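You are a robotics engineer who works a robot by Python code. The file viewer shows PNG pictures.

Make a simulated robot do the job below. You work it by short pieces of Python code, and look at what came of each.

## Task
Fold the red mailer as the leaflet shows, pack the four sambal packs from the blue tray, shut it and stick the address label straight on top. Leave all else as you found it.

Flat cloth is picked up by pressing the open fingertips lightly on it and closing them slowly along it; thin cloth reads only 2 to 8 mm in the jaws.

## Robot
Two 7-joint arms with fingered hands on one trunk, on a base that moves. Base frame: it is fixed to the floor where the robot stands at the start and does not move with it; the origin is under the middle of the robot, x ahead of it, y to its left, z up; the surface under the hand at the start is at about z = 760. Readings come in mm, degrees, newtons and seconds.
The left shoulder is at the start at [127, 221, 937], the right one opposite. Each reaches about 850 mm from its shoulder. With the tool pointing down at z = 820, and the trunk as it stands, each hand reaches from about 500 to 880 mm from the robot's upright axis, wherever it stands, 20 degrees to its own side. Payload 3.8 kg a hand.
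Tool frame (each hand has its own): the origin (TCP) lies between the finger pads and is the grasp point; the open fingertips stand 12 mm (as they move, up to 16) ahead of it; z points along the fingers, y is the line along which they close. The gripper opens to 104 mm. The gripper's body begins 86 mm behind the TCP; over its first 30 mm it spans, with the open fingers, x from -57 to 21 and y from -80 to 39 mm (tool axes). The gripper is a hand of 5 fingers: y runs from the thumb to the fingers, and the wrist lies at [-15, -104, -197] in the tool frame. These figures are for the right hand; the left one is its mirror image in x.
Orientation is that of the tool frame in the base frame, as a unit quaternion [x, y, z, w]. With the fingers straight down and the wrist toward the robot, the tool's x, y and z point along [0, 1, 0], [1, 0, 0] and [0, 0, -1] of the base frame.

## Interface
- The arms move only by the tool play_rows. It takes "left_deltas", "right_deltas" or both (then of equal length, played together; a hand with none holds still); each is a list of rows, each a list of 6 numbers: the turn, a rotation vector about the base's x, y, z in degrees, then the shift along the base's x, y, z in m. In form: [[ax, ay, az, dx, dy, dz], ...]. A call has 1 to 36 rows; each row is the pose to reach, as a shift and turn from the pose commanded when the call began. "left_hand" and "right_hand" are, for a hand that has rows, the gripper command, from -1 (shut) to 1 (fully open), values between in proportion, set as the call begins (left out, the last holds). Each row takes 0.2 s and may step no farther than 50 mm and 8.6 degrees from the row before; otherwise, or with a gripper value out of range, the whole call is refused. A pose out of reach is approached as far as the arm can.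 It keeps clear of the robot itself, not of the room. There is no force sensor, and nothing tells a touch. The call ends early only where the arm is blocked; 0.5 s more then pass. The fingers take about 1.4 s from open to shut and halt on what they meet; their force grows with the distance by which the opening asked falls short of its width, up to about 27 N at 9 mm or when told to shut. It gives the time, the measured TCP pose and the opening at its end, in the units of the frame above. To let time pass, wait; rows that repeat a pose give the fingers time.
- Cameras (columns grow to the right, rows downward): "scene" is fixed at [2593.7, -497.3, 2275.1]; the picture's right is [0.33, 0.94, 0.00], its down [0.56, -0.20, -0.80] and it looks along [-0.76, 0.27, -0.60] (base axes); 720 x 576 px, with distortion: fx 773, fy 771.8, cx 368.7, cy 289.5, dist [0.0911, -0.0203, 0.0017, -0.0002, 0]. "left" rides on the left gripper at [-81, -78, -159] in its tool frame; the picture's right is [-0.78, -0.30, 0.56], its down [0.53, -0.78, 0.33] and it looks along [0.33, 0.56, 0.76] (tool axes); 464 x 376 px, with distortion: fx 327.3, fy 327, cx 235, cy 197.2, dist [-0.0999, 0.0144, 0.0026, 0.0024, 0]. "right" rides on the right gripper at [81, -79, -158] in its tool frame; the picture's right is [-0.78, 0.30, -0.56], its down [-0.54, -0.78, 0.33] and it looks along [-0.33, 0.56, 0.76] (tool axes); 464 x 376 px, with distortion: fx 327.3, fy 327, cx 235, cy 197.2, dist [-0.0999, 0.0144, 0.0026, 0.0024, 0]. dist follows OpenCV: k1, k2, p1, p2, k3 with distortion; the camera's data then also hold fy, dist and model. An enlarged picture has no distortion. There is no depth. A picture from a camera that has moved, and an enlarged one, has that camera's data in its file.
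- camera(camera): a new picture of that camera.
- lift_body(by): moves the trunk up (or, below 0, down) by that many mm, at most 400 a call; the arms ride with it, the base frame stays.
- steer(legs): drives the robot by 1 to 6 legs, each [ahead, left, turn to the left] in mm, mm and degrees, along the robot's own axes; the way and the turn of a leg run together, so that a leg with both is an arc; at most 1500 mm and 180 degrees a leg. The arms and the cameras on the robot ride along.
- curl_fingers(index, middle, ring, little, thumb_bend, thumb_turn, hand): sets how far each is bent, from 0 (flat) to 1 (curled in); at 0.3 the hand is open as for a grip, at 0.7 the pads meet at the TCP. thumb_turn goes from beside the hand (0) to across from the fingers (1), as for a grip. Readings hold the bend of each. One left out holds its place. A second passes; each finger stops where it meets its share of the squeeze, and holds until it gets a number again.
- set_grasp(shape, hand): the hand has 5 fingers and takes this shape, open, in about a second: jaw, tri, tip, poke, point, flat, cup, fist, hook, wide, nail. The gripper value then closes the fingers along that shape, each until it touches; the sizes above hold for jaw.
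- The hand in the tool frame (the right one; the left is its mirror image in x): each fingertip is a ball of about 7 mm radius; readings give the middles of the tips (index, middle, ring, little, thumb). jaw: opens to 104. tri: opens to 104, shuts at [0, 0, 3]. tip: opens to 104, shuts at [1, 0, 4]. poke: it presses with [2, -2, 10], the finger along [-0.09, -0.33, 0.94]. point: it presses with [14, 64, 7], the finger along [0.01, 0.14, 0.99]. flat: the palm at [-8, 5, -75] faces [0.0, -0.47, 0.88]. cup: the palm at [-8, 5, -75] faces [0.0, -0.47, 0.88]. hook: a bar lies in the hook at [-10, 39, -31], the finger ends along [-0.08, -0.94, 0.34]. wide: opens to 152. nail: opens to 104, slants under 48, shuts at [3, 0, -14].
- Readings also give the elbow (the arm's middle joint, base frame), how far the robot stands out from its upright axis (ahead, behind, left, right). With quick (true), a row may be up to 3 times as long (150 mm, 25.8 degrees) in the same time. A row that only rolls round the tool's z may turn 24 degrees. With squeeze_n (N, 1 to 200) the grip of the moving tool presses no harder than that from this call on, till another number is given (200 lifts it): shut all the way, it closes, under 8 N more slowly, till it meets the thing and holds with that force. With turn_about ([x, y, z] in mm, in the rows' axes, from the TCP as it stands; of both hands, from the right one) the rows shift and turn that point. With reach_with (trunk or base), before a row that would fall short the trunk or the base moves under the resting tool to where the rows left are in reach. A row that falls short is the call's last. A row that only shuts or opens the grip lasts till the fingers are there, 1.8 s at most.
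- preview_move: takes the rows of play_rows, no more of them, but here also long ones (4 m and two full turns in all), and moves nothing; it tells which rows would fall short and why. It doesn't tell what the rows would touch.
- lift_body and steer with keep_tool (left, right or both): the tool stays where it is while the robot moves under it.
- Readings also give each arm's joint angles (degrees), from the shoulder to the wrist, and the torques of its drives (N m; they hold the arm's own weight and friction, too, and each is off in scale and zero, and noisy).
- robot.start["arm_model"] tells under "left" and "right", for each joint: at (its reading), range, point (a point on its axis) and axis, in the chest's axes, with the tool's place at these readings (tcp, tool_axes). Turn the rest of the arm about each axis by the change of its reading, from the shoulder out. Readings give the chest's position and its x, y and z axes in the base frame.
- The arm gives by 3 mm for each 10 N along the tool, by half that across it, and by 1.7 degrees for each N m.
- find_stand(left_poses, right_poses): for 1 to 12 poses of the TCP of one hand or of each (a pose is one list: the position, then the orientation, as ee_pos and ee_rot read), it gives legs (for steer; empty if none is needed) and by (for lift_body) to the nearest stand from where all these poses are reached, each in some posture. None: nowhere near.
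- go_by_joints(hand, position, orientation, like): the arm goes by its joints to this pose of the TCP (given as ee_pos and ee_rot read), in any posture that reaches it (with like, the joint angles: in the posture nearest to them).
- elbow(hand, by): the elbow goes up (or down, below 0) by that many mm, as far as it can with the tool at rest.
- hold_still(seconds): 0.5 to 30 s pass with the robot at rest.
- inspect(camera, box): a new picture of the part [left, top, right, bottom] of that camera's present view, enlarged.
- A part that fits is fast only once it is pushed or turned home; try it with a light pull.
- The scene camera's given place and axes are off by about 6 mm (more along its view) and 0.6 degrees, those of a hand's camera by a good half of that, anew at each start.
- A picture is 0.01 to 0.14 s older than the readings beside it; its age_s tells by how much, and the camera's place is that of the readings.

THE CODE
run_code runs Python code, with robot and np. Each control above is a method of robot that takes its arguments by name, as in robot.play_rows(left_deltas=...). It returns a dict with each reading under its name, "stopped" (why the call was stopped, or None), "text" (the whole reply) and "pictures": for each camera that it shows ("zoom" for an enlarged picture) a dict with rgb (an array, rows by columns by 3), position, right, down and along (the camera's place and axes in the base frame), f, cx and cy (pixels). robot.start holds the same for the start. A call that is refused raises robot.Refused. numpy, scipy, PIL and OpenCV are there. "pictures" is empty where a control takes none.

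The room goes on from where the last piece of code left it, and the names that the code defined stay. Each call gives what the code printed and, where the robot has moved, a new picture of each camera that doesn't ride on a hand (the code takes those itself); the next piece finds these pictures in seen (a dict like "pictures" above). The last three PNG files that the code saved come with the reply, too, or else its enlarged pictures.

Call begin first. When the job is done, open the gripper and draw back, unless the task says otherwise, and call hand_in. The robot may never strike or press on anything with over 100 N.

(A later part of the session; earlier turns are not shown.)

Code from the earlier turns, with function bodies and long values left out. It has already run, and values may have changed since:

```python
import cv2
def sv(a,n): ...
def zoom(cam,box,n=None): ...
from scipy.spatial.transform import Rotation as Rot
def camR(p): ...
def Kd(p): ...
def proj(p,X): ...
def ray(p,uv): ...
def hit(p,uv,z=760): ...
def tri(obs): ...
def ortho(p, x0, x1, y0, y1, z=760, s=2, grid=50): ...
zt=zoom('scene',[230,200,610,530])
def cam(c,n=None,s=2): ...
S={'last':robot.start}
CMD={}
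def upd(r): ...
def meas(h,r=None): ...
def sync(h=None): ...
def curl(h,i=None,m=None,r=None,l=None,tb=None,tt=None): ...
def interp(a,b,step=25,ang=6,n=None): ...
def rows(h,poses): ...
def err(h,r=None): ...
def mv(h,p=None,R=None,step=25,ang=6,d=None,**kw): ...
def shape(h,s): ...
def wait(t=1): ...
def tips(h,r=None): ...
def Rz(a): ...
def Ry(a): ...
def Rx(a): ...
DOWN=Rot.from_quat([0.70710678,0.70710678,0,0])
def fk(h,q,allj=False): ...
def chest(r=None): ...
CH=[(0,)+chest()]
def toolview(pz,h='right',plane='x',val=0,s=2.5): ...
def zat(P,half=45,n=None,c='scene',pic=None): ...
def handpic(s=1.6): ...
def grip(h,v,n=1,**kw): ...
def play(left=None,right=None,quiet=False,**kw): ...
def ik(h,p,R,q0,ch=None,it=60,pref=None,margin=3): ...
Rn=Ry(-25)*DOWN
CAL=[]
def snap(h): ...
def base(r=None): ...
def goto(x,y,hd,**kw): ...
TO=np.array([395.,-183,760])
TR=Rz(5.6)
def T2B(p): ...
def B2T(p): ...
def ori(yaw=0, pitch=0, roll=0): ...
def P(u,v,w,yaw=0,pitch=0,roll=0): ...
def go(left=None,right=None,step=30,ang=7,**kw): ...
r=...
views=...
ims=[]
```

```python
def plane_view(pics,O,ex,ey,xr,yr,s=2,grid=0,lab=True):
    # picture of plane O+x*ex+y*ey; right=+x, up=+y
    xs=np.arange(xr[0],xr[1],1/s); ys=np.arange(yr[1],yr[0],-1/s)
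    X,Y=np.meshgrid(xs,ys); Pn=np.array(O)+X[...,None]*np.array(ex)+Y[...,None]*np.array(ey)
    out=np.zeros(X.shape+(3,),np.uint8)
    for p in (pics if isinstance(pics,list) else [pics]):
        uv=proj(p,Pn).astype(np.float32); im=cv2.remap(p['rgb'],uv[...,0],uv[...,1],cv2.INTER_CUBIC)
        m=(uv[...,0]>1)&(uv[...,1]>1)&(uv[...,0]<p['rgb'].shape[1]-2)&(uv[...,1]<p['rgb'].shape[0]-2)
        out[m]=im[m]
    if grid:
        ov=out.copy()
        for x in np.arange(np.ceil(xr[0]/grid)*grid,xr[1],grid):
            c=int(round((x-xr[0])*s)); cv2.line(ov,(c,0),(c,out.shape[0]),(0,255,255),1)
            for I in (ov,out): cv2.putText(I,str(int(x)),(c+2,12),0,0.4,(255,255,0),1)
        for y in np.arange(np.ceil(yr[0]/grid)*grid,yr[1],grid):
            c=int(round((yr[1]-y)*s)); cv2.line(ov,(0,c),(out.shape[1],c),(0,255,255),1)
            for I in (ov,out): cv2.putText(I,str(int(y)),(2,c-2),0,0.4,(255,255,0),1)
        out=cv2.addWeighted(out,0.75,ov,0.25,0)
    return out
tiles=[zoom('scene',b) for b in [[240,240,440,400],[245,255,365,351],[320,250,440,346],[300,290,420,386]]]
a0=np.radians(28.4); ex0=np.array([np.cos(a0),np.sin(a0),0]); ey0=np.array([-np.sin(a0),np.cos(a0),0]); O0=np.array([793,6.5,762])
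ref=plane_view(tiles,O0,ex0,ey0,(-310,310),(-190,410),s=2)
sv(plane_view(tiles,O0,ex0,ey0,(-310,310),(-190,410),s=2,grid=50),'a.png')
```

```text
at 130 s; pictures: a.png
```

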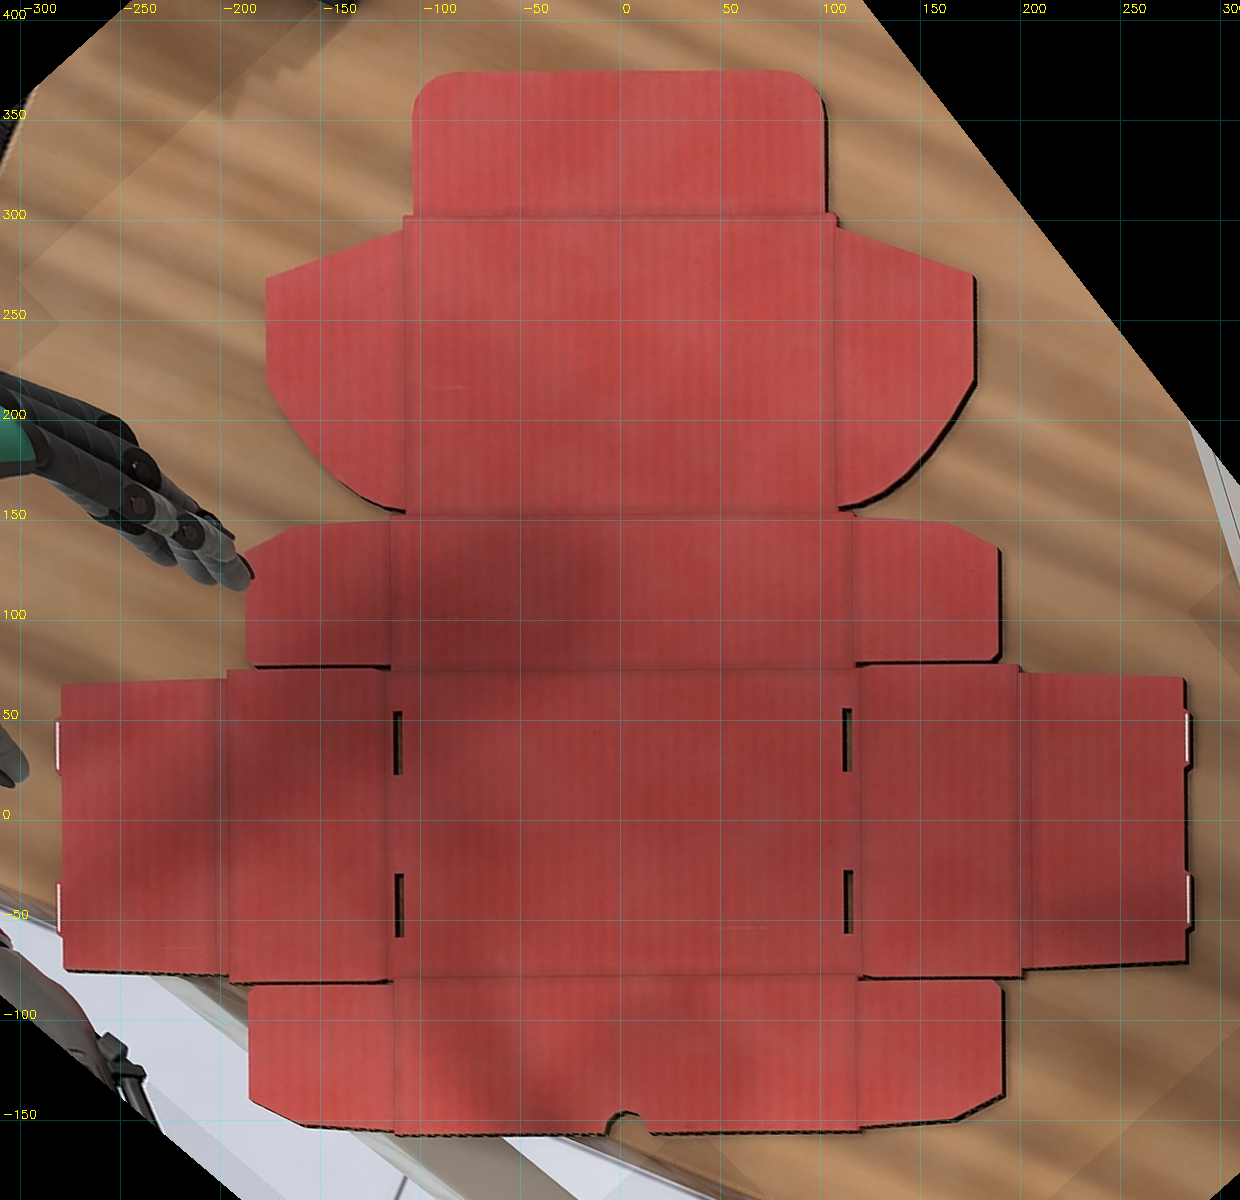

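```python
from scipy.optimize import least_squares
feat=np.array([[-111,39],[-110.5,-42.5],[113,40.5],[114,-40.5],[-279,67],[-278,-74],[281,71],[283,-71],[-177,271],[176,273],[-177,218],[176,219],[-106,300],[106,301],[-97,367],[95,368],[-110,153],[112,155],[-187,78],[190,80],[-186,-80],[192,-78],[-185,-139],[191,-137],[4,-148],[188,136],[-187,134]],float)
def redness(im):
    f=im.astype(np.float32)+8; r=(f[...,0]-f[...,1])/(f[...,0]+f[...,1]); return np.clip((r-0.2)/0.15,0,1).astype(np.float32)
def handmask(h,uv):
    x,y=uv; 
    if h=='left': x=464-x
    return (x>225 and y>135) or (x>165 and y>290)
ALL=[('right',robot_p,None) for robot_p in []]+CAL
obs=[]
F3=O0+feat[:,:1]*ex0+feat[:,1:]*ey0
for ci,(h,p,tp) in enumerate(CAL):
    im=plane_view(p,O0,ex0,ey0,(-350,350),(-230,450),s=1); rr=redness(im)
    r0=redness(cv2.resize(ref,None,fx=.5,fy=.5,interpolation=cv2.INTER_AREA))
    sh=[]
    for k,(u,v) in enumerate(feat):
        c=(int(round(u+310)),int(round(410-v))); T=cv2.GaussianBlur(r0,(0,0),1.0)[c[1]-22:c[1]+23,c[0]-22:c[0]+23]
        W_=rr[c[1]+40-22-28:c[1]+40+23+28,c[0]+40-22-28:c[0]+40+23+28]
        res=cv2.matchTemplate(W_,T,cv2.TM_CCOEFF_NORMED); _,mx,_,loc=cv2.minMaxLoc(res)
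        if mx<0.8 or min(loc)==0 or max(loc)==56: continue
        def sub(a,b,c): return 0.5*(a-c)/(a-2*b+c)
        dx=loc[0]-28+sub(*res[loc[1],loc[0]-1:loc[0]+2]); dy=loc[1]-28+sub(*res[loc[1]-1:loc[1]+2,loc[0]])
        X=O0+(u+dx)*ex0+(v-dy)*ey0; uv=proj(p,X)
        if handmask(h,uv) or not(15<uv[0]<449 and 15<uv[1]<361): continue
        sh.append((k,uv,dx,-dy))
    if len(sh)>=3:
        med=np.median([s_[2:] for s_ in sh],0); sh=[s_ for s_ in sh if np.linalg.norm(np.array(s_[2:])-med)<9]
        print(ci,h,len(sh),med)
        obs+=[(ci,s_[0],s_[1]) for s_ in sh]
def corr(p,x):
    R=camR(p); Rn_=Rot.from_rotvec(np.radians(x[3:])).as_matrix()@R
    q=dict(p); q['position']=p['position']+R.T@x[:3]; q['right'],q['down'],q['along']=Rn_; return q
uvs=proj(tiles[0],F3)
def resid(x):
    C={'left':x[:6],'right':x[6:12],'scene':x[12:18]}; X=np.c_[x[19:].reshape(-1,2),np.full(len(feat),x[18])]
    pc={ci:corr(p,C[h]) for ci,(h,p,_) in enumerate(CAL)}
    r=[(proj(pc[ci],X[k])-uv)/0.7 for ci,k,uv in obs]
    r.append(((proj(corr(tiles[0],C['scene']),X)-uvs)/0.7).ravel())
    r.append(x[:18]/np.array([2,2,2,.3,.3,.3]*2+[5,5,10,.5,.5,.5]))
    return np.concatenate(r)
x0=np.r_[np.zeros(18),762,F3[:,:2].ravel()]
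sol=least_squares(resid,x0,loss='soft_l1')
np.set_printoptions(precision=2)
print(sol.x[:19],np.sqrt(np.mean(resid(sol.x)**2)),np.median(abs(resid(sol.x))))
print((sol.x[19:]-x0[19:]).reshape(-1,2).mean(0))
np.set_printoptions(precision=1)
```

```text
0 left 15 [-10.8  -7.6]
1 right 15 [-3.  -8.3]
2 left 8 [ -4.1 -11.6]
3 right 10 [-15.3  -5.1]
4 left 13 [-10.7 -13.4]
5 right 12 [-14.8  -5.9]
6 left 11 [-10.3  -9.1]
7 right 11 [-13.2 -10.7]
8 left 8 [ -6.7 -15. ]
9 right 8 [-14.2  -6.6]
10 left 14 [-7.5 -8. ]
11 right 11 [-12.4  -5. ]
[ -4.61   0.25  -4.47  -0.16  -0.26  -0.69   2.88  -2.32   6.54   0.6    0.11  -0.02  -5.3   -0.53   6.94   0.04   0.22   0.59 761.72] 0.6650861304366835 0.3784096739261348
[ -2.24 -13.88]
at 130 s; pictures: none, as the robot has not moved
```

```python
CC={'left':sol.x[:6].copy(),'right':sol.x[6:12].copy(),'scene':sol.x[12:18].copy()}
def cam(c,n=None,s=2):
    p=corr(robot.camera(camera=c)['pictures'][c],CC[c])
    if n: sv(cv2.resize(p['rgb'],None,fx=s,fy=s,interpolation=cv2.INTER_CUBIC),n)
    return p
def zoom(c,box,n=None):
    p=corr(robot.inspect(camera=c,box=[int(b) for b in box])['pictures']['zoom'],CC[c])
    if n: sv(p['rgb'],n)
    return p
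ps=cam('scene')
def draw_tips(p,s=1,hands=('left','right'),im=None):
    im=cv2.resize(p['rgb'],None,fx=s,fy=s,interpolation=cv2.INTER_CUBIC) if im is None else im
    for h in hands:
        for X in tips(h):
            uv=proj(p,X); d=(X-p['position'])@p['along']
            if d>0 and abs(uv).max()<3000: cv2.circle(im,tuple(int(round(v)) for v in (uv+.5)*s-.5),int(7*p['f']/d*s),(0,255,0),1)
    return im
ims=[draw_tips(cam(h),1.55) for h in ['left','right']]
zs=[draw_tips(zat(meas(h)[0],45)) for h in ['left','right']]
sv(np.hstack(ims),'a.png'); sv(np.hstack([z[:570] for z in zs]),'b.png')
```

```text
at 132 s; pictures: a.png, b.png
```

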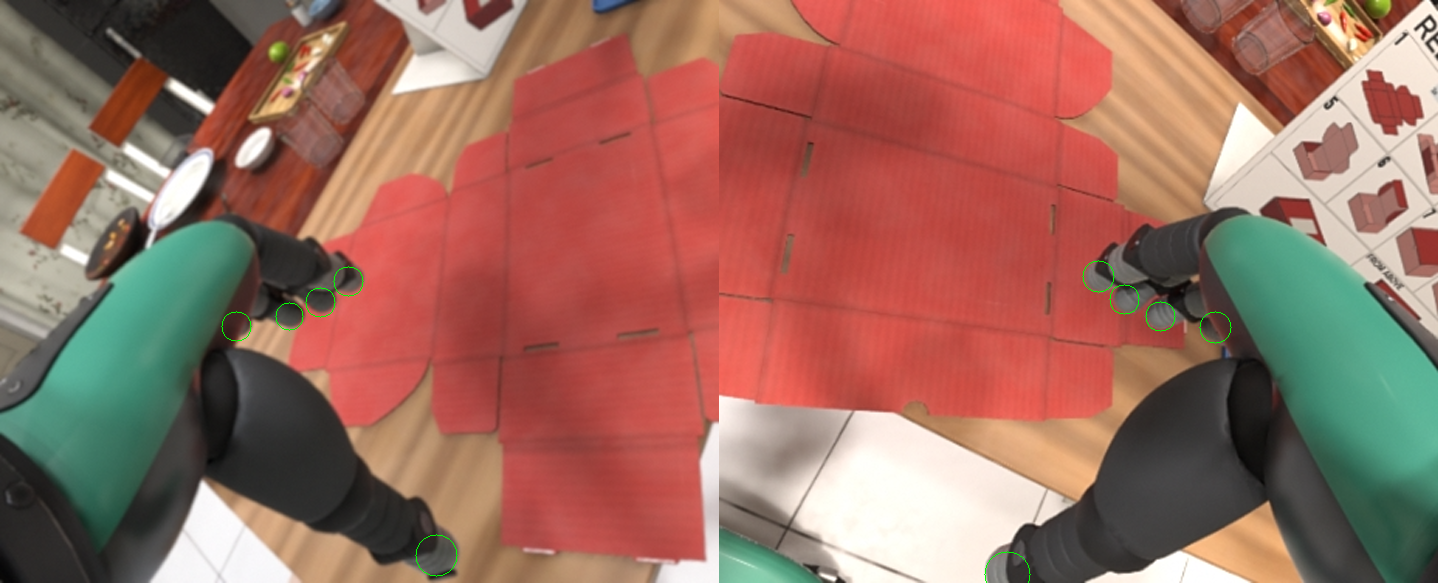

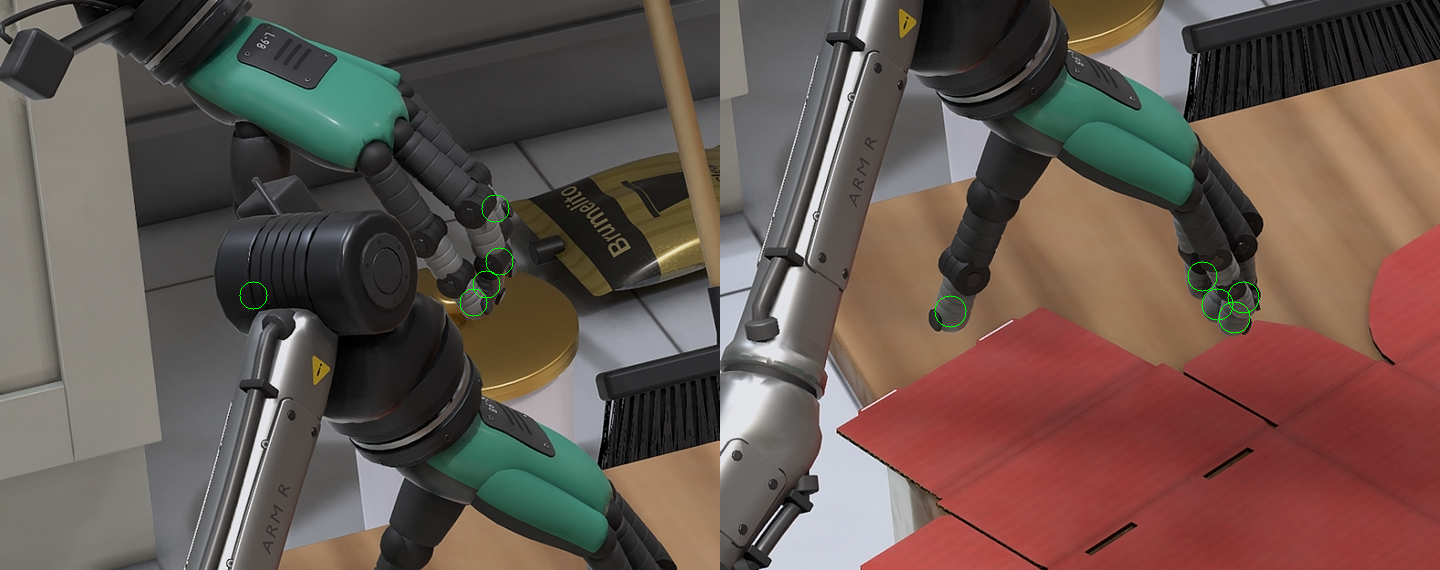

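```python
tilesC=[corr(t,CC['scene']) for t in tiles]
Xf=sol.x[19:].reshape(-1,2)
c=Xf[:4].mean(0); d=(Xf[6]+Xf[7]-Xf[4]-Xf[5]); ang=np.degrees(np.arctan2(d[1],d[0])); print(c,ang)
loc=Rz(-ang).apply(np.c_[Xf-c,np.zeros(len(Xf))])[:,:2]
print(np.c_[feat,loc])
cT=B2T([c[0],c[1],760]); print(cT,ang-5.6)
def mir(P_): return [(-a,b) for a,b in P_]
def sym(P_): return P_+mir(P_)[::-1]
HL,HW,HH=118.5,76.5,78.5
PAN={}
def add(n,par,h0,ax,poly): PAN[n]=dict(par=par,h0=np.array(list(h0)+[0.]),ax=np.array(list(ax)+[0.]),poly=np.array([(a,b,0.) for a,b in poly]))
add('base',None,(0,0),(1,0),[(-HL,-HW),(HL,-HW),(HL,HW),(-HL,HW)])
add('F','base',(0,-HW),(-1,0),sym([(115.5,-HW),(115.5,-155),(11,-155),(8,-147),(0,-144)]))
add('B','base',(0,HW),(1,0),sym([(115.5,HW),(115.5,154)]))
add('lid','B',(0,154),(1,0),sym([(107.5,154),(107.5,303)]))
add('tuck','lid',(0,303),(1,0),sym([(102.5,303),(102.5,353),(96,369),(80,375)]))
for s_,n in((1,'R'),(-1,'L')):
    f=(lambda P_:P_) if s_>0 else mir
    add('S'+n,'base',(s_*HL,0),(0,-s_),f([(HL,-78),(198,-78),(198,78),(HL,78)]))
    add('P'+n,'S'+n,(s_*198,0),(0,-s_),f([(198,-74),(204,-74),(204,74),(198,74)]))
    add('I'+n,'P'+n,(s_*204,0),(0,-s_),f([(204,-74),(280,-71),(280,-55),(282.5,-53),(282.5,-28),(280,-26),(280,26),(282.5,28),(282.5,53),(280,55),(280,71),(204,74)]))
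    add('EF'+n,'F',(s_*115.5,0),(0,-s_),f([(115.5,-80),(184,-80),(188,-84),(188,-138),(163,-151),(115.5,-153)]))
    add('EB'+n,'B',(s_*115.5,0),(0,-s_),f([(115.5,80),(184,80),(188,84),(188,137),(163,150),(115.5,152)]))
    add('D'+n,'lid',(s_*107.5,0),(0,-s_),f([(107.5,157),(122,159),(136,167),(149,179),(162,197),(176.5,220),(176.5,273),(107.5,297)]))
M=dict(u=cT[0],v=cT[1],w=1.7,yaw=ang-5.6,rx=0,ry=0); M.update({k:0. for k in PAN if k!='base'})
def frames(M):
    Fr={}
    for n,p in PAN.items():
        if p['par'] is None:
            Fr[n]=((TR*Rz(M['yaw'])*Rx(M['rx'])*Ry(M['ry'])).as_matrix(),T2B([M['u'],M['v'],M['w']]))
        else:
            R,t=Fr[p['par']]; Ri=cv2.Rodrigues(p['ax']*np.radians(M[n]))[0]
            Fr[n]=(R@Ri,R@(p['h0']-Ri@p['h0'])+t)
    return Fr
def mpt(n,uvw,M_=None):
    R,t=frames(M_ or M)[n]; return np.array(uvw,float)@R.T+t
def overlay(p,M_=None,s=1,only=None,col=(0,255,255),im=None):
    im=cv2.resize(p['rgb'],None,fx=s,fy=s,interpolation=cv2.INTER_CUBIC) if im is None else im
    Fr=frames(M_ or M)
    for n,pn in PAN.items():
        if only and n not in only: continue
        R,t=Fr[n]; X=pn['poly']@R.T+t
        X=np.concatenate([np.linspace(X[i],X[(i+1)%len(X)],6) for i in range(len(X))])
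        uv=proj(p,X); ok=abs(uv).max(1)<3000; q=((uv+.5)*s-.5)*8
        for i in range(len(X)-1):
            if ok[i] and ok[i+1]: cv2.line(im,tuple(q[i].astype(int)),tuple(q[i+1].astype(int)),col,1,cv2.LINE_AA,3)
    return im
def top(pics,ur=(-50,800),vr=(-120,640),w=1.7,s=1.4,grid=50):
    return plane_view(pics,T2B([0,0,w]),TR.apply([1,0,0]),TR.apply([0,1,0]),ur,vr,s,grid)
sv(overlay(tilesC[0],s=1.7),'a.png')
sv(top(corr(zt,CC['scene']),ur=(-50,1180),w=0,s=1.1),'b.png')
```

```text
[793.3  -7.1] 29.52205097075279
[[-111.    39.  -111.3   40.5]
 [-110.5  -42.5 -111.7  -40.7]
 [ 113.    40.5  111.2   40.9]
 [ 114.   -40.5  111.7  -40.8]
 [-279.    67.  -277.4   69.4]
 [-278.   -74.  -277.3  -71.3]
 [ 281.    71.   278.4   70. ]
 [ 283.   -71.   279.1  -71.9]
 [-177.   271.  -174.2  272.8]
 [ 176.   273.   175.4  272.7]
 [-177.   218.  -174.9  220.2]
 [ 176.   219.   174.6  220. ]
 [-106.   300.  -104.   301.4]
 [ 106.   301.   104.9  302. ]
 [ -97.   367.   -93.6  368.5]
 [  95.   368.    95.9  368.1]
 [-110.   153.  -109.7  154.5]
 [ 112.   155.   110.6  155.7]
 [-187.    78.  -186.2   79.9]
 [ 190.    80.   187.6   79.8]
 [-186.   -80.  -185.9  -77.9]
 [ 192.   -78.   189.   -77.8]
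 [-185.  -139.  -185.7 -136.6]
 [ 191.  -137.   186.9 -137.3]
 [   4.  -148.     2.1 -147.1]
 [ 188.   136.   186.3  135.9]
 [-187.   134.  -186.6  135.6]]
[413.6 136.2   0. ] 23.922050970752792
at 132 s; pictures: a.png, b.png
```

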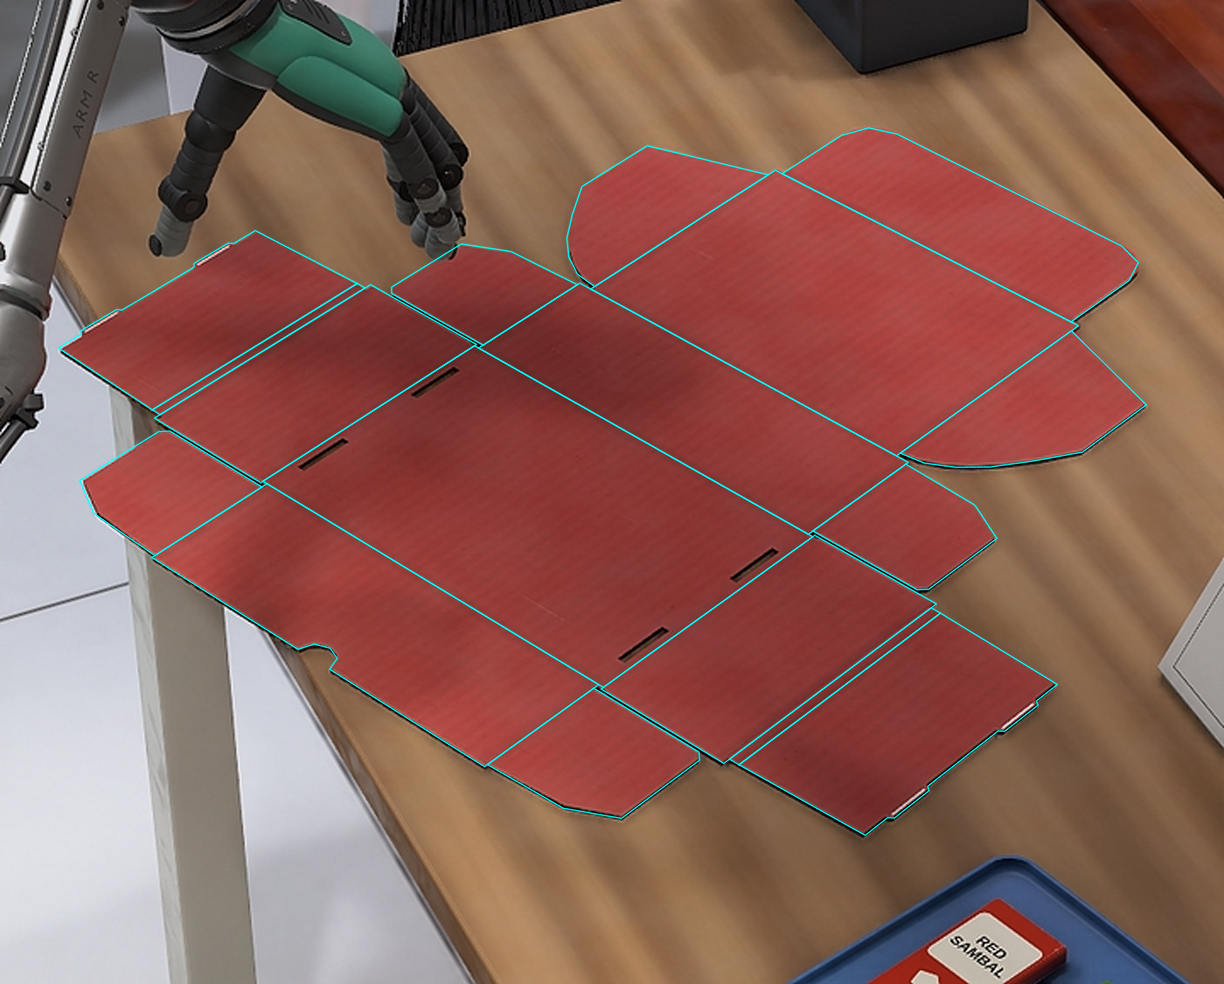

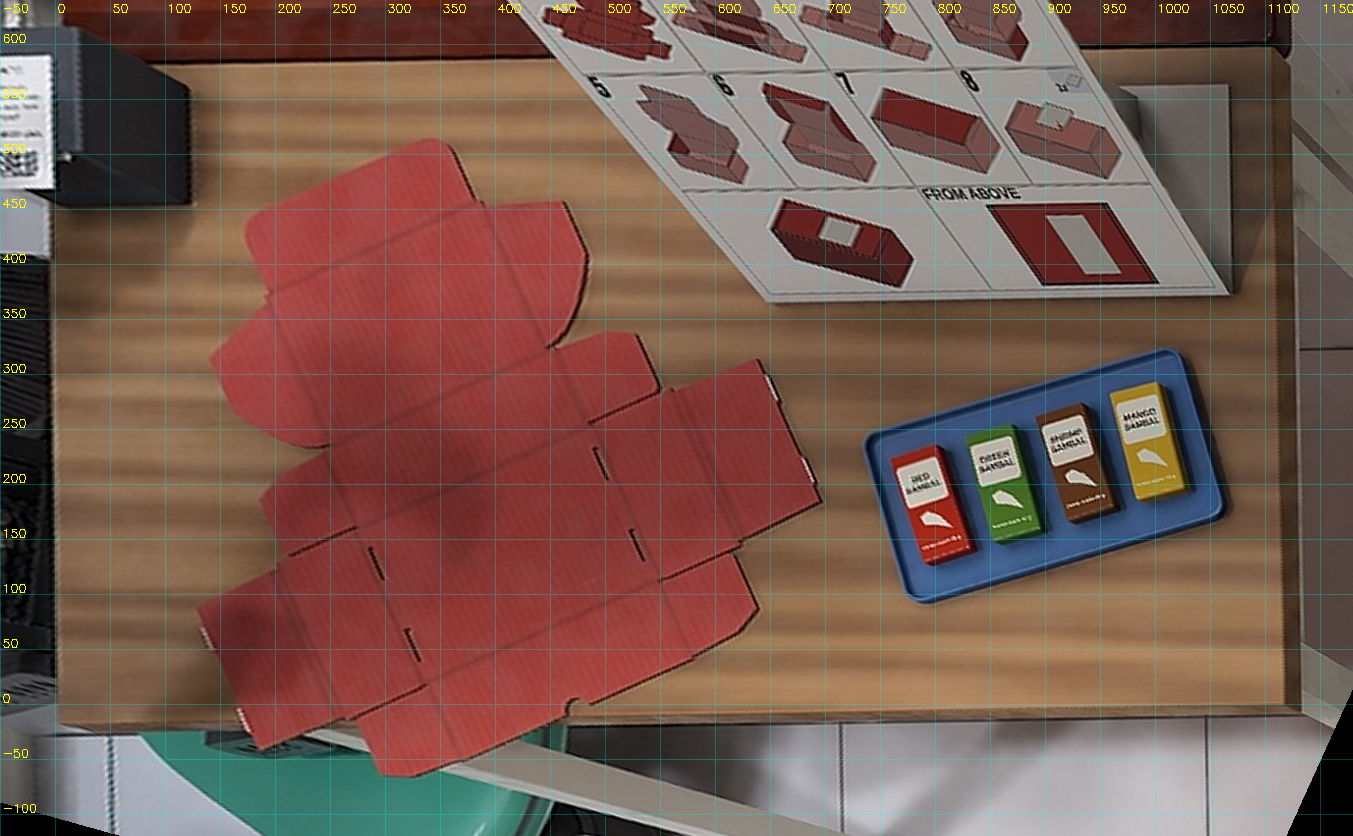

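```python
cB=T2B([M['u'],M['v'],0]); yB=M['yaw']+5.6
TO=T2B([2,-17,0]); TR=Rz(6.4); TH=6.4
t=B2T(cB); M['u'],M['v'],M['yaw']=t[0],t[1],yB-TH; print(t,M['yaw'])
bT=B2T([*base()[:2],760]); print('robot',bT)
def chest_at(lift,u,v,hd=0):
    L=[c[0] for c in CH]; x=np.interp(lift,L,[c[1][0]-5.4 for c in CH]); z=np.interp(lift,L,[c[1][2] for c in CH])
    a=np.interp(lift,L,[np.degrees(np.arcsin(-c[2][2,0])) for c in CH])
    Rb=TR*Rz(90+hd); b=T2B([u,v,-760])
    return b+Rb.apply([x,0,z]),(Rb*Ry(a)).as_matrix()
def tp(h,tip,u,v,w,yaw=0,pitch=0,roll=0):
    tip=np.array(tip,float)*([-1,1,1] if h=='left' else 1); R=ori(yaw,pitch,roll)
    return (T2B([u,v,w])-R.apply(tip),R)
FLAT=[-11,105,-19]; POINT=[13.6,63.2,0.6]
tests={'holdL':('left',P(360,90,12,-45)),'holdL90':('left',P(360,90,12,-90)),'under':('right',tp('right',FLAT,430,-25,-12,15,35)),
'push':('right',tp('right',FLAT,430,40,55,15,25)),'side90':('right',P(520,90,30,90)),'sideflat':('right',tp('right',FLAT,650,90,15,90,25)),
'backflat':('right',tp('right',FLAT,500,260,15,100,25)),'backpush':('right',tp('right',POINT,480,190,60,130,0)),'far':('right',P(450,350,60,20,0)),'lidtop':('right',P(450,170,260,0,0))}
for lift,vb in[(100,-460),(200,-460),(200,-380),(300,-380)]:
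    print(lift,vb)
    for k,(h,(p,R)) in tests.items():
        q,e,pts=ik(h,p,R,[40,40,-30,100,30,-70,30],chest_at(lift,400,vb)); print('  ',k,q.round(0),round(e,1),B2T(pts[3]).round(0))
```

```text
[413.7 147.4   0. ] 23.122050970752795
robot [ 405.2 -467.8    0. ]
100 -460
   holdL [ 54.  28. -43. 103.  47. -74.   3.] 0.1 [  58. -199.  108.]
   holdL90 [ 65.  26. -48.  83.  80. -80. -50.] 0.0 [  71. -160.  145.]
   under [-17.  30. -41. 129. -65. -36.  70.] 0.0 [ 750. -502.   64.]
   push [ 11.  37. -47. 140. -22. -64.  50.] 0.1 [ 779. -377.   53.]
   side90 [ 64.  35. -42.  86.  86. -85. -55.] 0.1 [ 772. -180.  155.]
   sideflat [  58.   43.  -30.   41.  111.  -99. -105.] 0.0 [ 808. -210.  157.]
   backflat [  85.   13.  -39.    7.   98.  -96. -112.] 103.0 [ 669. -104.  229.]
   backpush [ 100.    1.  -54.    7.   82. -106. -121.] 71.2 [602. -92. 295.]
   far [ 97.  -9. -56.   5.  58. -49.  -8.] 37.1 [ 550. -101.  282.]
   lidtop [  87.    9.  -37.   84.   29. -108.   37.] 0.1 [649. -99. 239.]
200 -460
   holdL [ 45.  24. -50.  83.  47. -57.  -6.] 0.1 [  79. -238.  208.]
   holdL90 [ 58.  18. -54.  58.  82. -70. -67.] 0.0 [ 113. -189.  248.]
   under [-24.  10. -27. 102. -97. -15.  96.] 0.3 [ 659. -546.  149.]
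   push [  0.  30. -44. 118. -30. -45.  55.] 0.0 [ 750. -431.  149.]
   side90 [ 56.  27. -49.  63.  85. -75. -71.] 0.0 [ 734. -204.  252.]
   sideflat [  50.   34.  -28.   30.  102.  -96. -115.] 59.0 [ 774. -232.  251.]
   backflat [  71.   11.  -42.    5.   98.  -91. -119.] 174.6 [ 656. -150.  310.]
   backpush [  84.   -0.  -57.    5.   80.  -97. -127.] 119.5 [ 596. -134.  366.]
   far [ 77.  -8. -81.   5.  84. -37. -11.] 121.0 [ 552. -152.  322.]
   lidtop [ 69.  10. -41.  80.  24. -94.  37.] 0.2 [ 655. -154.  300.]
200 -380
   holdL [ 33.  31. -48. 103.  39. -60.   3.] 0.3 [  45. -208.  189.]
   holdL90 [ 47.  30. -54.  85.  78. -68. -54.] 0.1 [  56. -156.  223.]
   under [ -31.   19.  -35.  107. -108.  -26.  109.] 0.0 [ 702. -496.  176.]
   push [-13.  34. -47. 126. -44. -46.  62.] 0.1 [ 768. -407.  167.]
   side90 [ 44.  39. -48.  89.  84. -72. -61.] 0.3 [ 790. -180.  236.]
   sideflat [  48.   36.  -34.   24.  109.  -96. -123.] 0.1 [ 780. -163.  244.]
   backflat [  59.   21.  -41.   30.  102.  -89. -110.] 115.3 [ 708. -108.  259.]
   backpush [  75.   11.  -56.   30.   85.  -99. -114.] 56.9 [652. -65. 322.]
   far [ 80. -10. -54.   5.  56. -39. -10.] 15.9 [547. -66. 351.]
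   lidtop [  62.   16.  -41.  101.   24. -104.   44.] 0.0 [682. -95. 268.]
300 -380
   holdL [ 29.  26. -54.  82.  40. -44.  -4.] 0.0 [  75. -223.  283.]
   holdL90 [ 43.  20. -60.  59.  83. -58. -72.] 0.0 [ 104. -168.  315.]
   under [ -16.   19.  -48.   77. -114.  -38.  130.] 0.2 [ 693. -434.  242.]
   push [-18.  21. -39. 103. -58. -28.  71.] 0.0 [ 710. -441.  248.]
   side90 [ 40.  30. -54.  66.  86. -64. -76.] 0.1 [ 745. -186.  321.]
   sideflat [  48.   26.  -33.    5.  102.  -94. -136.] 71.5 [ 735. -156.  347.]
   backflat [  48.   20.  -44.   30.  103.  -83. -116.] 183.2 [ 700. -148.  338.]
   backpush [  63.   11.  -60.   30.   85.  -90. -119.] 104.6 [ 652. -103.  390.]
   far [  64.   -4. -101.    9.  107.  -25.  -13.] 93.0 [ 572. -112.  379.]
   lidtop [ 48.  17. -45.  95.  19. -90.  44.] 0.0 [ 687. -145.  336.]
at 132 s; pictures: none, as the robot has not moved
```

```python
go(P(130,120,260,-20,5),P(480,150,260,40,0))
r=upd(robot.lift_body(by=-180,keep_tool='both')); print(r['stopped'],r['chest position'],r['trunk travel left (down, up)'],B2T(r['left_elbow']),B2T(r['right_elbow'])); sync()
go(right=P(413,147,60,50,0))
grip('right',1,3)
def st(h,r=None):
    r=r or S['last']; e=err(h,r)
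    print(h,'cmd',B2T(CMD[h][0]),'err',TR.inv().apply(e[0]),TR.inv().apply(e[1]),'tipw',B2T(tips(h,r))[:,2],'tq',np.array(r[h+'_joint torques']))
for w in [30,20,17,15,13,12,11,10]:
    go(right=P(413,147,w,50,0),step=10,quiet=True); st('right')
```

```text
left [ 516.3  -66.4 1019.9] err [ 1.8 -0.4 -0.1] [ 0.1 -0.1 -0.1] q [ 39.  45. -26.  91.  54. -66.   0.]
right [ 859.6    2.8 1022.1] err [ 0.7 -0.   2.1] [ 0.4  0.2 -0.1] q [ 54.  16. -35.  72.  47. -74. -12.]
None [846.3, -587.9, 1095.3] [-170.0, 286.0] [ -26.7 -212.3  229.2] [ 689.7 -130.7  237.6]
right [792.6  -6.  816.6] err [-0.1  1.6 -3.4] [0.3 0.2 0.1] q [ 60.  13. -37.  81.  46. -76. -13.]
right cmd [413. 147.  30.] err [ 0.4  2.3 -2.5] [0.3 0.1 0.1] tipw [26.5 22.8 27.6 47.6 25.6] tq [15.1 -3.   5.2  5.4  0.2  0.8  0. ]
right cmd [413. 147.  20.] err [-0.4 -1.  -2.2] [0.3 0.1 0.1] tipw [16.8 13.1 17.9 37.9 15.9] tq [15.2 -2.3  5.2  5.4  0.2  0.7  0. ]
right cmd [413. 147.  17.] err [ 0.6 -0.4 -2.5] [0.3 0.1 0.1] tipw [13.5  9.8 14.6 34.6 12.6] tq [15.3 -3.2  5.2  5.3  0.3  0.8 -0.1]
right cmd [413. 147.  15.] err [-0.9  0.8 -0.2] [ 0.4  0.3 -0.1] tipw [14.  10.3 15.  35.  12.7] tq [14.2 -2.1  5.   5.   0.3  0.7 -0.1]
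right cmd [413. 147.  13.] err [-1.   1.   1.8] [ 0.8  0.4 -0.1] tipw [14.3 10.8 15.6 35.6 12.3] tq [12.6 -1.9  4.3  4.1  0.2  0.4 -0. ]
right cmd [413. 147.  12.] err [-0.9  1.2  2.7] [ 0.9  0.5 -0.2] tipw [14.3 10.8 15.6 35.6 12.1] tq [11.8 -2.4  3.1  3.7  0.3  0.1 -0. ]
right cmd [413. 147.  11.] err [0.1 1.5 2.8] [ 0.9  0.7 -0.1] tipw [13.7 10.1 14.8 34.8 11. ] tq [11.3 -2.   3.3  3.3  0.2  0.1 -0.1]
right cmd [413. 147.  10.] err [-0.2  1.2  3.6] [0.9 0.7 0.1] tipw [13.5  9.9 14.6 34.6 10.8] tq [11.2 -2.2  2.7  3.3  0.2  0.1 -0. ]
at 147 s; pictures: scene
```

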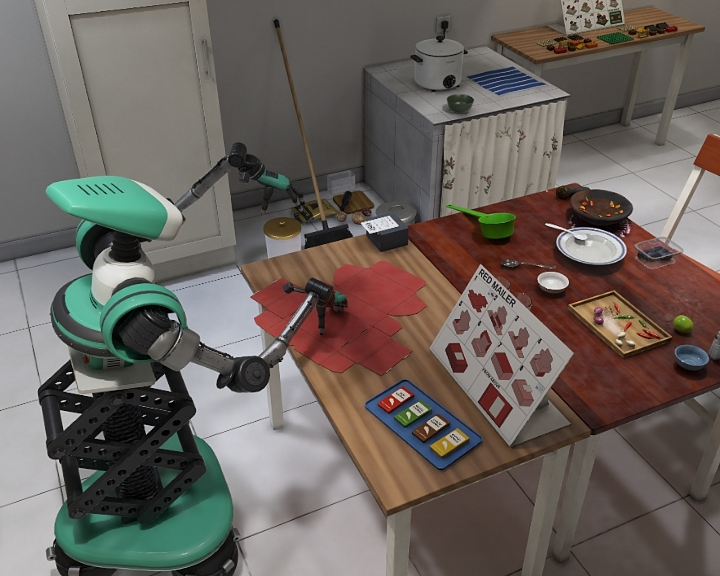

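```python
go(right=P(413,147,10.5,50,1.5),quiet=True); st('right')
go(right=P(405,118,10.5,38.5,1.5),step=5,ang=2,quiet=True); st('right')
def look(uvw=(400,150,40),half=95,n='a.png',s=1.6,ov=True,only=None):
    z=zat(T2B(uvw),half); S['z']=z
    im=overlay(z,s=s,only=only) if ov else cv2.resize(z['rgb'],None,fx=s,fy=s,interpolation=cv2.INTER_CUBIC)
    if n: sv(im,n)
    return z
M.update(u=405,v=118,yaw=11.6); look()
```

```text
right cmd [413.  147.   10.5] err [-1.1  0.7  3.3] [ 0.6  0.4 -0.5] tipw [14.7 11.8 15.9 35.8 10.2] tq [11.6 -1.8  3.   2.6  0.1 -0.1 -0.1]
right cmd [405.  118.   10.5] err [-0.7  1.1  1.8] [0.5 0.4 0.2] tipw [13.2 11.  14.2 34.   8.4] tq [ 9.2 -2.9  2.2  2.8  0.6 -0.4  0.1]
at 151 s; pictures: scene, a.png
```

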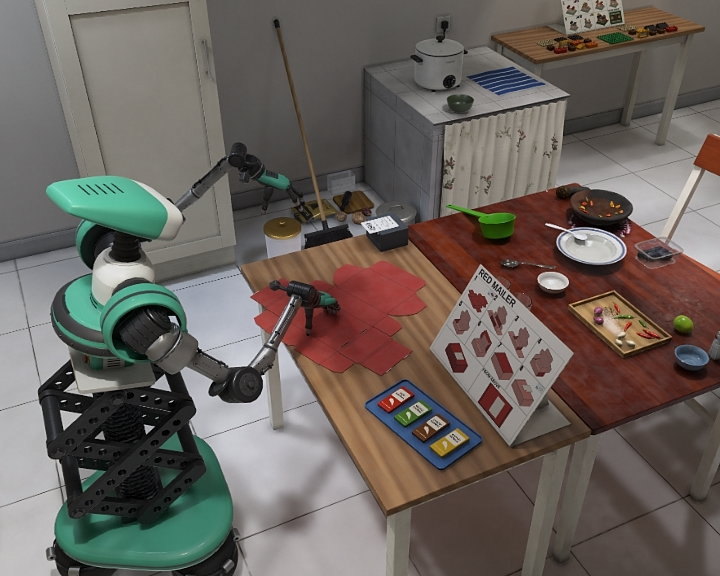

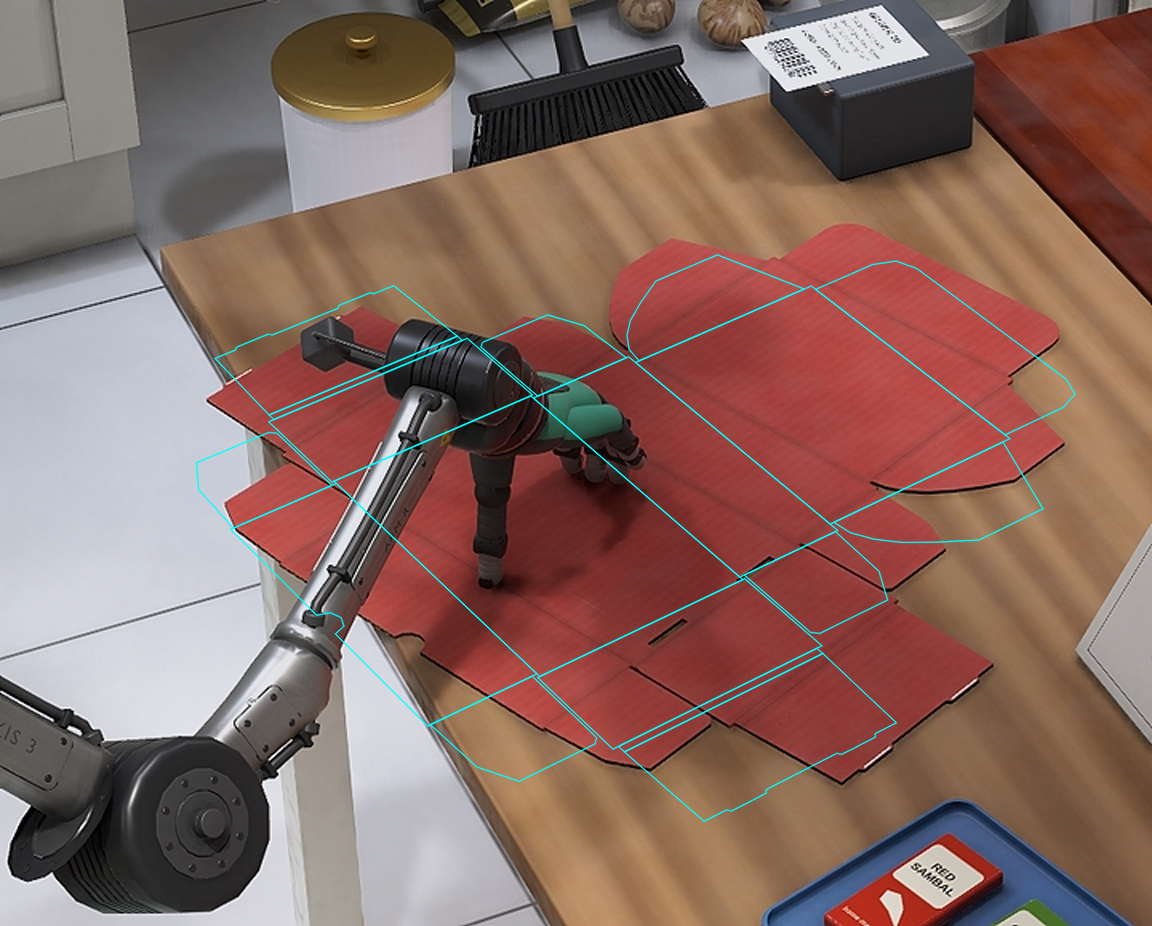

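```python
M.update(u=413.7,v=147.4,yaw=23.12)
go(right=P(413,147,40,70,0),quiet=True)
shape('right','wide'); r=wait(1); print(r['right_fingertips'],r['right_bend'])
def touch(h,p,R,dw=1.5,tq=1.5,maxd=25,verbose=True):
    # go down from p until the measured height lags the commanded one
    go(**{h:(p,R)},step=15,quiet=True); e0=err(h)[0][2]; t0=np.array(S['last'][h+'_joint torques']); out=[]
    for k in range(int(maxd/dw)):
        mv(h,d=[0,0,-dw],quiet=True); e=err(h)[0][2]-e0; F=force(h,t0)
        out.append((round(B2T(CMD[h][0])[2],1),round(e,1),round(F[2],1)))
        if F[2]>tq: break
    if verbose: print(out)
    return t0
def jac(h,r=None):
    r=r or S['last']; cp,cR=chest(r); pp,RR,pts,axs=fk(h,r[h+'_joint angles'],True)
    return cR@np.cross(axs,(pp-pts)/1000).T, cR@axs.T
def force(h,t0,r=None):
    # outside force on the hand (table axes), taken to act at the TCP
    r=r or S['last']; Jv,Jw=jac(h,r); dt=np.array(r[h+'_joint torques'])-t0
    wgt=np.array([.5,.5,.5,1,2,2,2])
    F=-np.linalg.lstsq(Jv.T*wgt[:,None],dt*wgt,rcond=None)[0]
    return TR.inv().apply(F)
print(B2T(tips('right')))
```

```text
[[6.8, 82.8, -13.9], [-10.9, 83.2, -13.1], [-28.6, 83.1, -17.2], [-46.1, 77.9, -38.2], [-0.3, -84.8, -15.4]] [0.14, 0.16, 0.13, 0.0, 0.0, 1.0]
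[[332.8 169.1  52. ]
 [338.4 185.9  51.2]
 [344.6 202.5  55.3]
 [355.5 217.1  76.3]
 [492.8 118.7  53.1]]
at 157 s; pictures: scene
```

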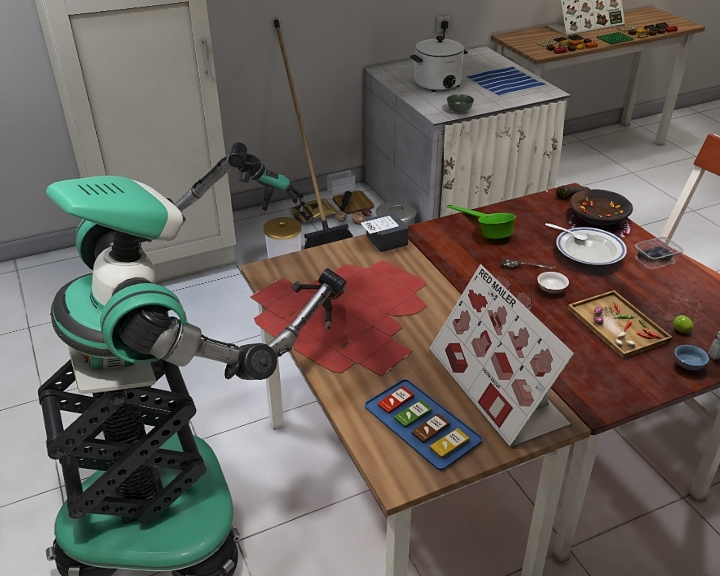

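```python
t0=touch('right',*P(413,147,6,70,0.7),dw=1.5,tq=6); st('right')
go(right=P(410,127,B2T(CMD['right'][0])[2],62,0.7),step=5,ang=2,quiet=True); st('right'); print(force('right',t0))
look();
```

```text
[(np.float64(4.5), np.float64(-0.4), np.float64(0.3)), (np.float64(3.0), np.float64(0.0), np.float64(0.9)), (np.float64(1.5), np.float64(0.7), np.float64(1.3)), (np.float64(0.0), np.float64(-0.6), np.float64(0.2)), (np.float64(-1.5), np.float64(0.3), np.float64(1.0)), (np.float64(-3.0), np.float64(0.7), np.float64(2.5)), (np.float64(-4.5), np.float64(1.9), np.float64(3.2)), (np.float64(-6.0), np.float64(3.2), np.float64(6.1))]
right cmd [413. 147.  -6.] err [0.  0.8 1. ] [ 0.1 -0.1 -0. ] tipw [ 9.8  9.4 12.4 34.2  9.4] tq [13.8 -2.8  3.3  3.3  0.2  0.2 -0. ]
right cmd [410. 127.  -6.] err [-1.4  0.9  1.3] [0.5 0.1 0.2] tipw [10.6  9.7 13.3 35.1  9.2] tq [12.  -1.8  3.6  3.7  0.4 -0.1  0.1]
[0.4 1.2 6. ]
at 163 s; pictures: scene, a.png
```

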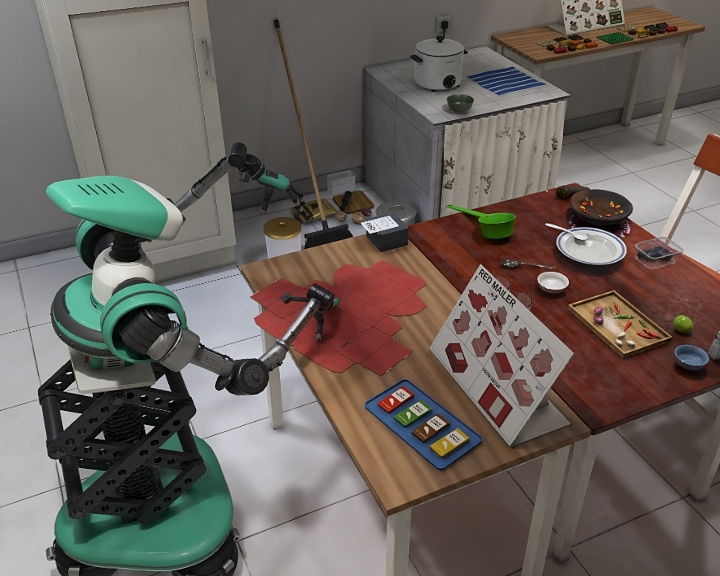

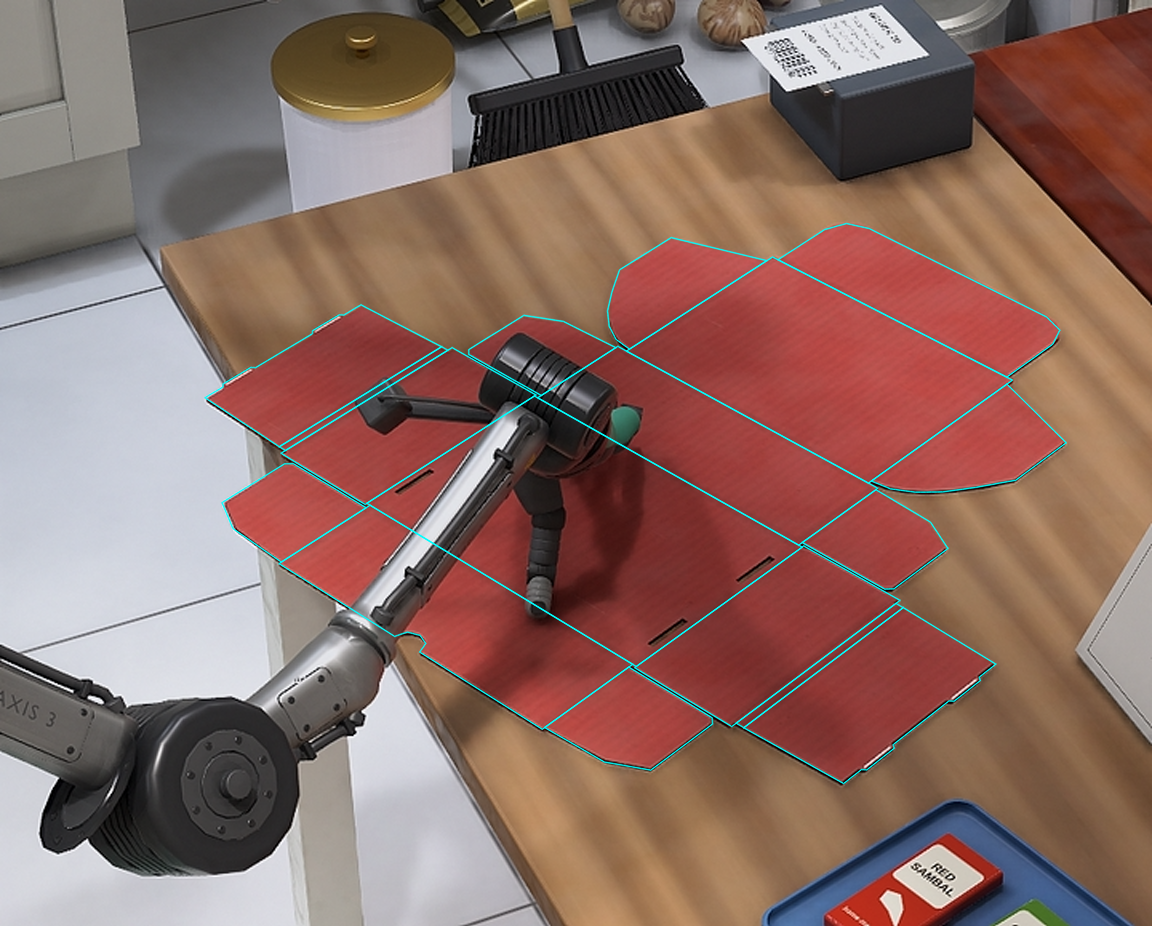

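```python
def MB(u,v,w): # mailer (flat on table) -> table coordinates
    q=Rz(M['yaw']).apply([u,v,0]); return (M['u']+q[0],M['v']+q[1],w)
def PM(u,v,w,yaw=0,pitch=0,roll=0): return P(*MB(u,v,w),yaw+M['yaw'],pitch,roll)
def tpm(h,tip,u,v,w,yaw=0,pitch=0,roll=0): return tp(h,tip,*MB(u,v,w),yaw+M['yaw'],pitch,roll)
def B2M(p):
    t=B2T(p)-[M['u'],M['v'],0]; return Rz(-M['yaw']).apply(t)
def prev(h,poses):
    r=robot.preview_move(**{h+'_deltas':rows(h,poses)}); print(r['text'].split('\n')[0][:400])
mv('right',d=[0,0,120],quiet=True)
shape('right','flat'); shape('left','wide')
go(right=tp('right',FLAT,500,0,130,30,20),quiet=True)
pa=tpm('right',FLAT,-100,-200,60,0,20); pb=tpm('right',FLAT,-100,-200,-25,0,20); pc=tpm('right',FLAT,-100,-137,-22,0,20)
prev('right',[pa,pb,pc])
prev('left',[PM(0,5,100,-90),PM(0,5,0,-90)])
print(S['last']['right_fingertips'],S['last']['left_fingertips'])
```

```text
STOP None | ['right hand out of reach, approached as far as the arm can: row 8 (row 8: joint 4 at its end (1 is at the shoulder); short by 19.0 mm and 3.0 degrees)']
right err [-28.3  37.8   6.3] [-2.3 -2.6  5.9]
Traceback (most recent call last):
  File "code25", line 12, in <module>
    go(right=tp('right',FLAT,500,0,130,30,20),quiet=True)
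    ~~^^^^^^^^^^^^^^^^^^^^^^^^^^^^^^^^^^^^^^^^^^^^^^^^^^^
  File "code15", line 12, in go
    return play(**{k:interp(CMD[k],T[k],n=n) for k in T},**kw)
  File "code12", line 15, in play
    raise RuntimeError('move ended short')
RuntimeError: move ended short
at 169 s; pictures: scene
```

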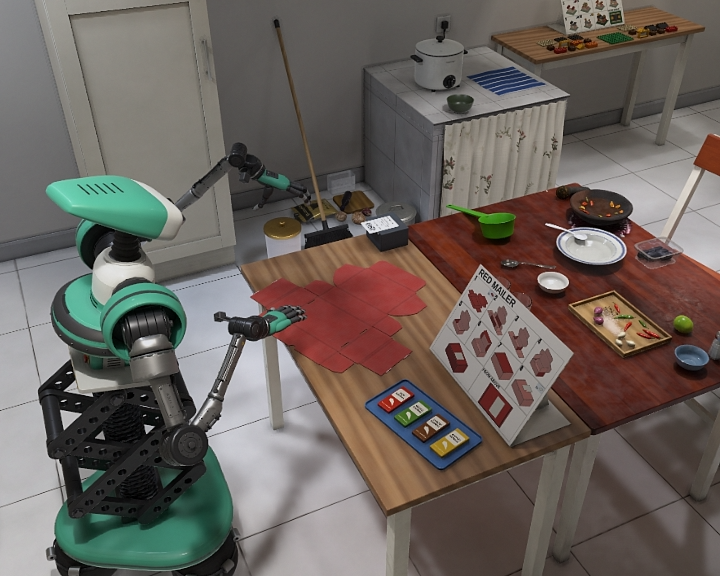

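```python
def sw(h,pose,ch):
    cp,cR=ch; sg=1 if h=='left' else -1
    sh=cp+cR@np.array([39.6,sg*221,0]); wr=pose[0]+pose[1].apply([15*sg,-104,-197]); return np.linalg.norm(wr-sh)
def check(poses,ch=None,margin=6,q0=None,show=True):
    ch=ch or chest(); worst=0
    for h,L in poses.items():
        q=np.array(q0 if q0 is not None else [40,40,-30,100,30,-70,30],float)
        for ps_ in L:
            q,e,pts=ik(h,*ps_,q,ch,margin=margin); worst=max(worst,e)
            if show: print('  ',h,q.round(0),'e',round(e,1),'sw',round(sw(h,ps_,ch)),'elb',B2T(pts[3]).round(0))
    return worst
def arcF(th,r=60,off=8.5):
    a=np.radians(th); return (-HW-r*np.cos(a)-off*np.sin(a),1+r*np.sin(a)-off*np.cos(a))
RP=[pa,pb,pc]+[tpm('right',FLAT,-100,*arcF(t),0,20) for t in (45,90,125)]
LP=[PM(0,5,100,-90),PM(0,5,0,-90)]
for st_ in [(120,405,-468,0),(120,450,-560,0),(120,520,-540,15),(120,480,-540,10),(200,450,-520,5)]:
    print(st_); check({'right':RP,'left':LP},chest_at(*st_))
```

```text
Traceback (most recent call last):
  File "code26", line 15, in <module>
    RP=[pa,pb,pc]+[tpm('right',FLAT,-100,*arcF(t),0,20) for t in (45,90,125)]
        ^^
NameError: name 'pa' is not defined
at 169 s; pictures: none, as the robot has not moved
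```

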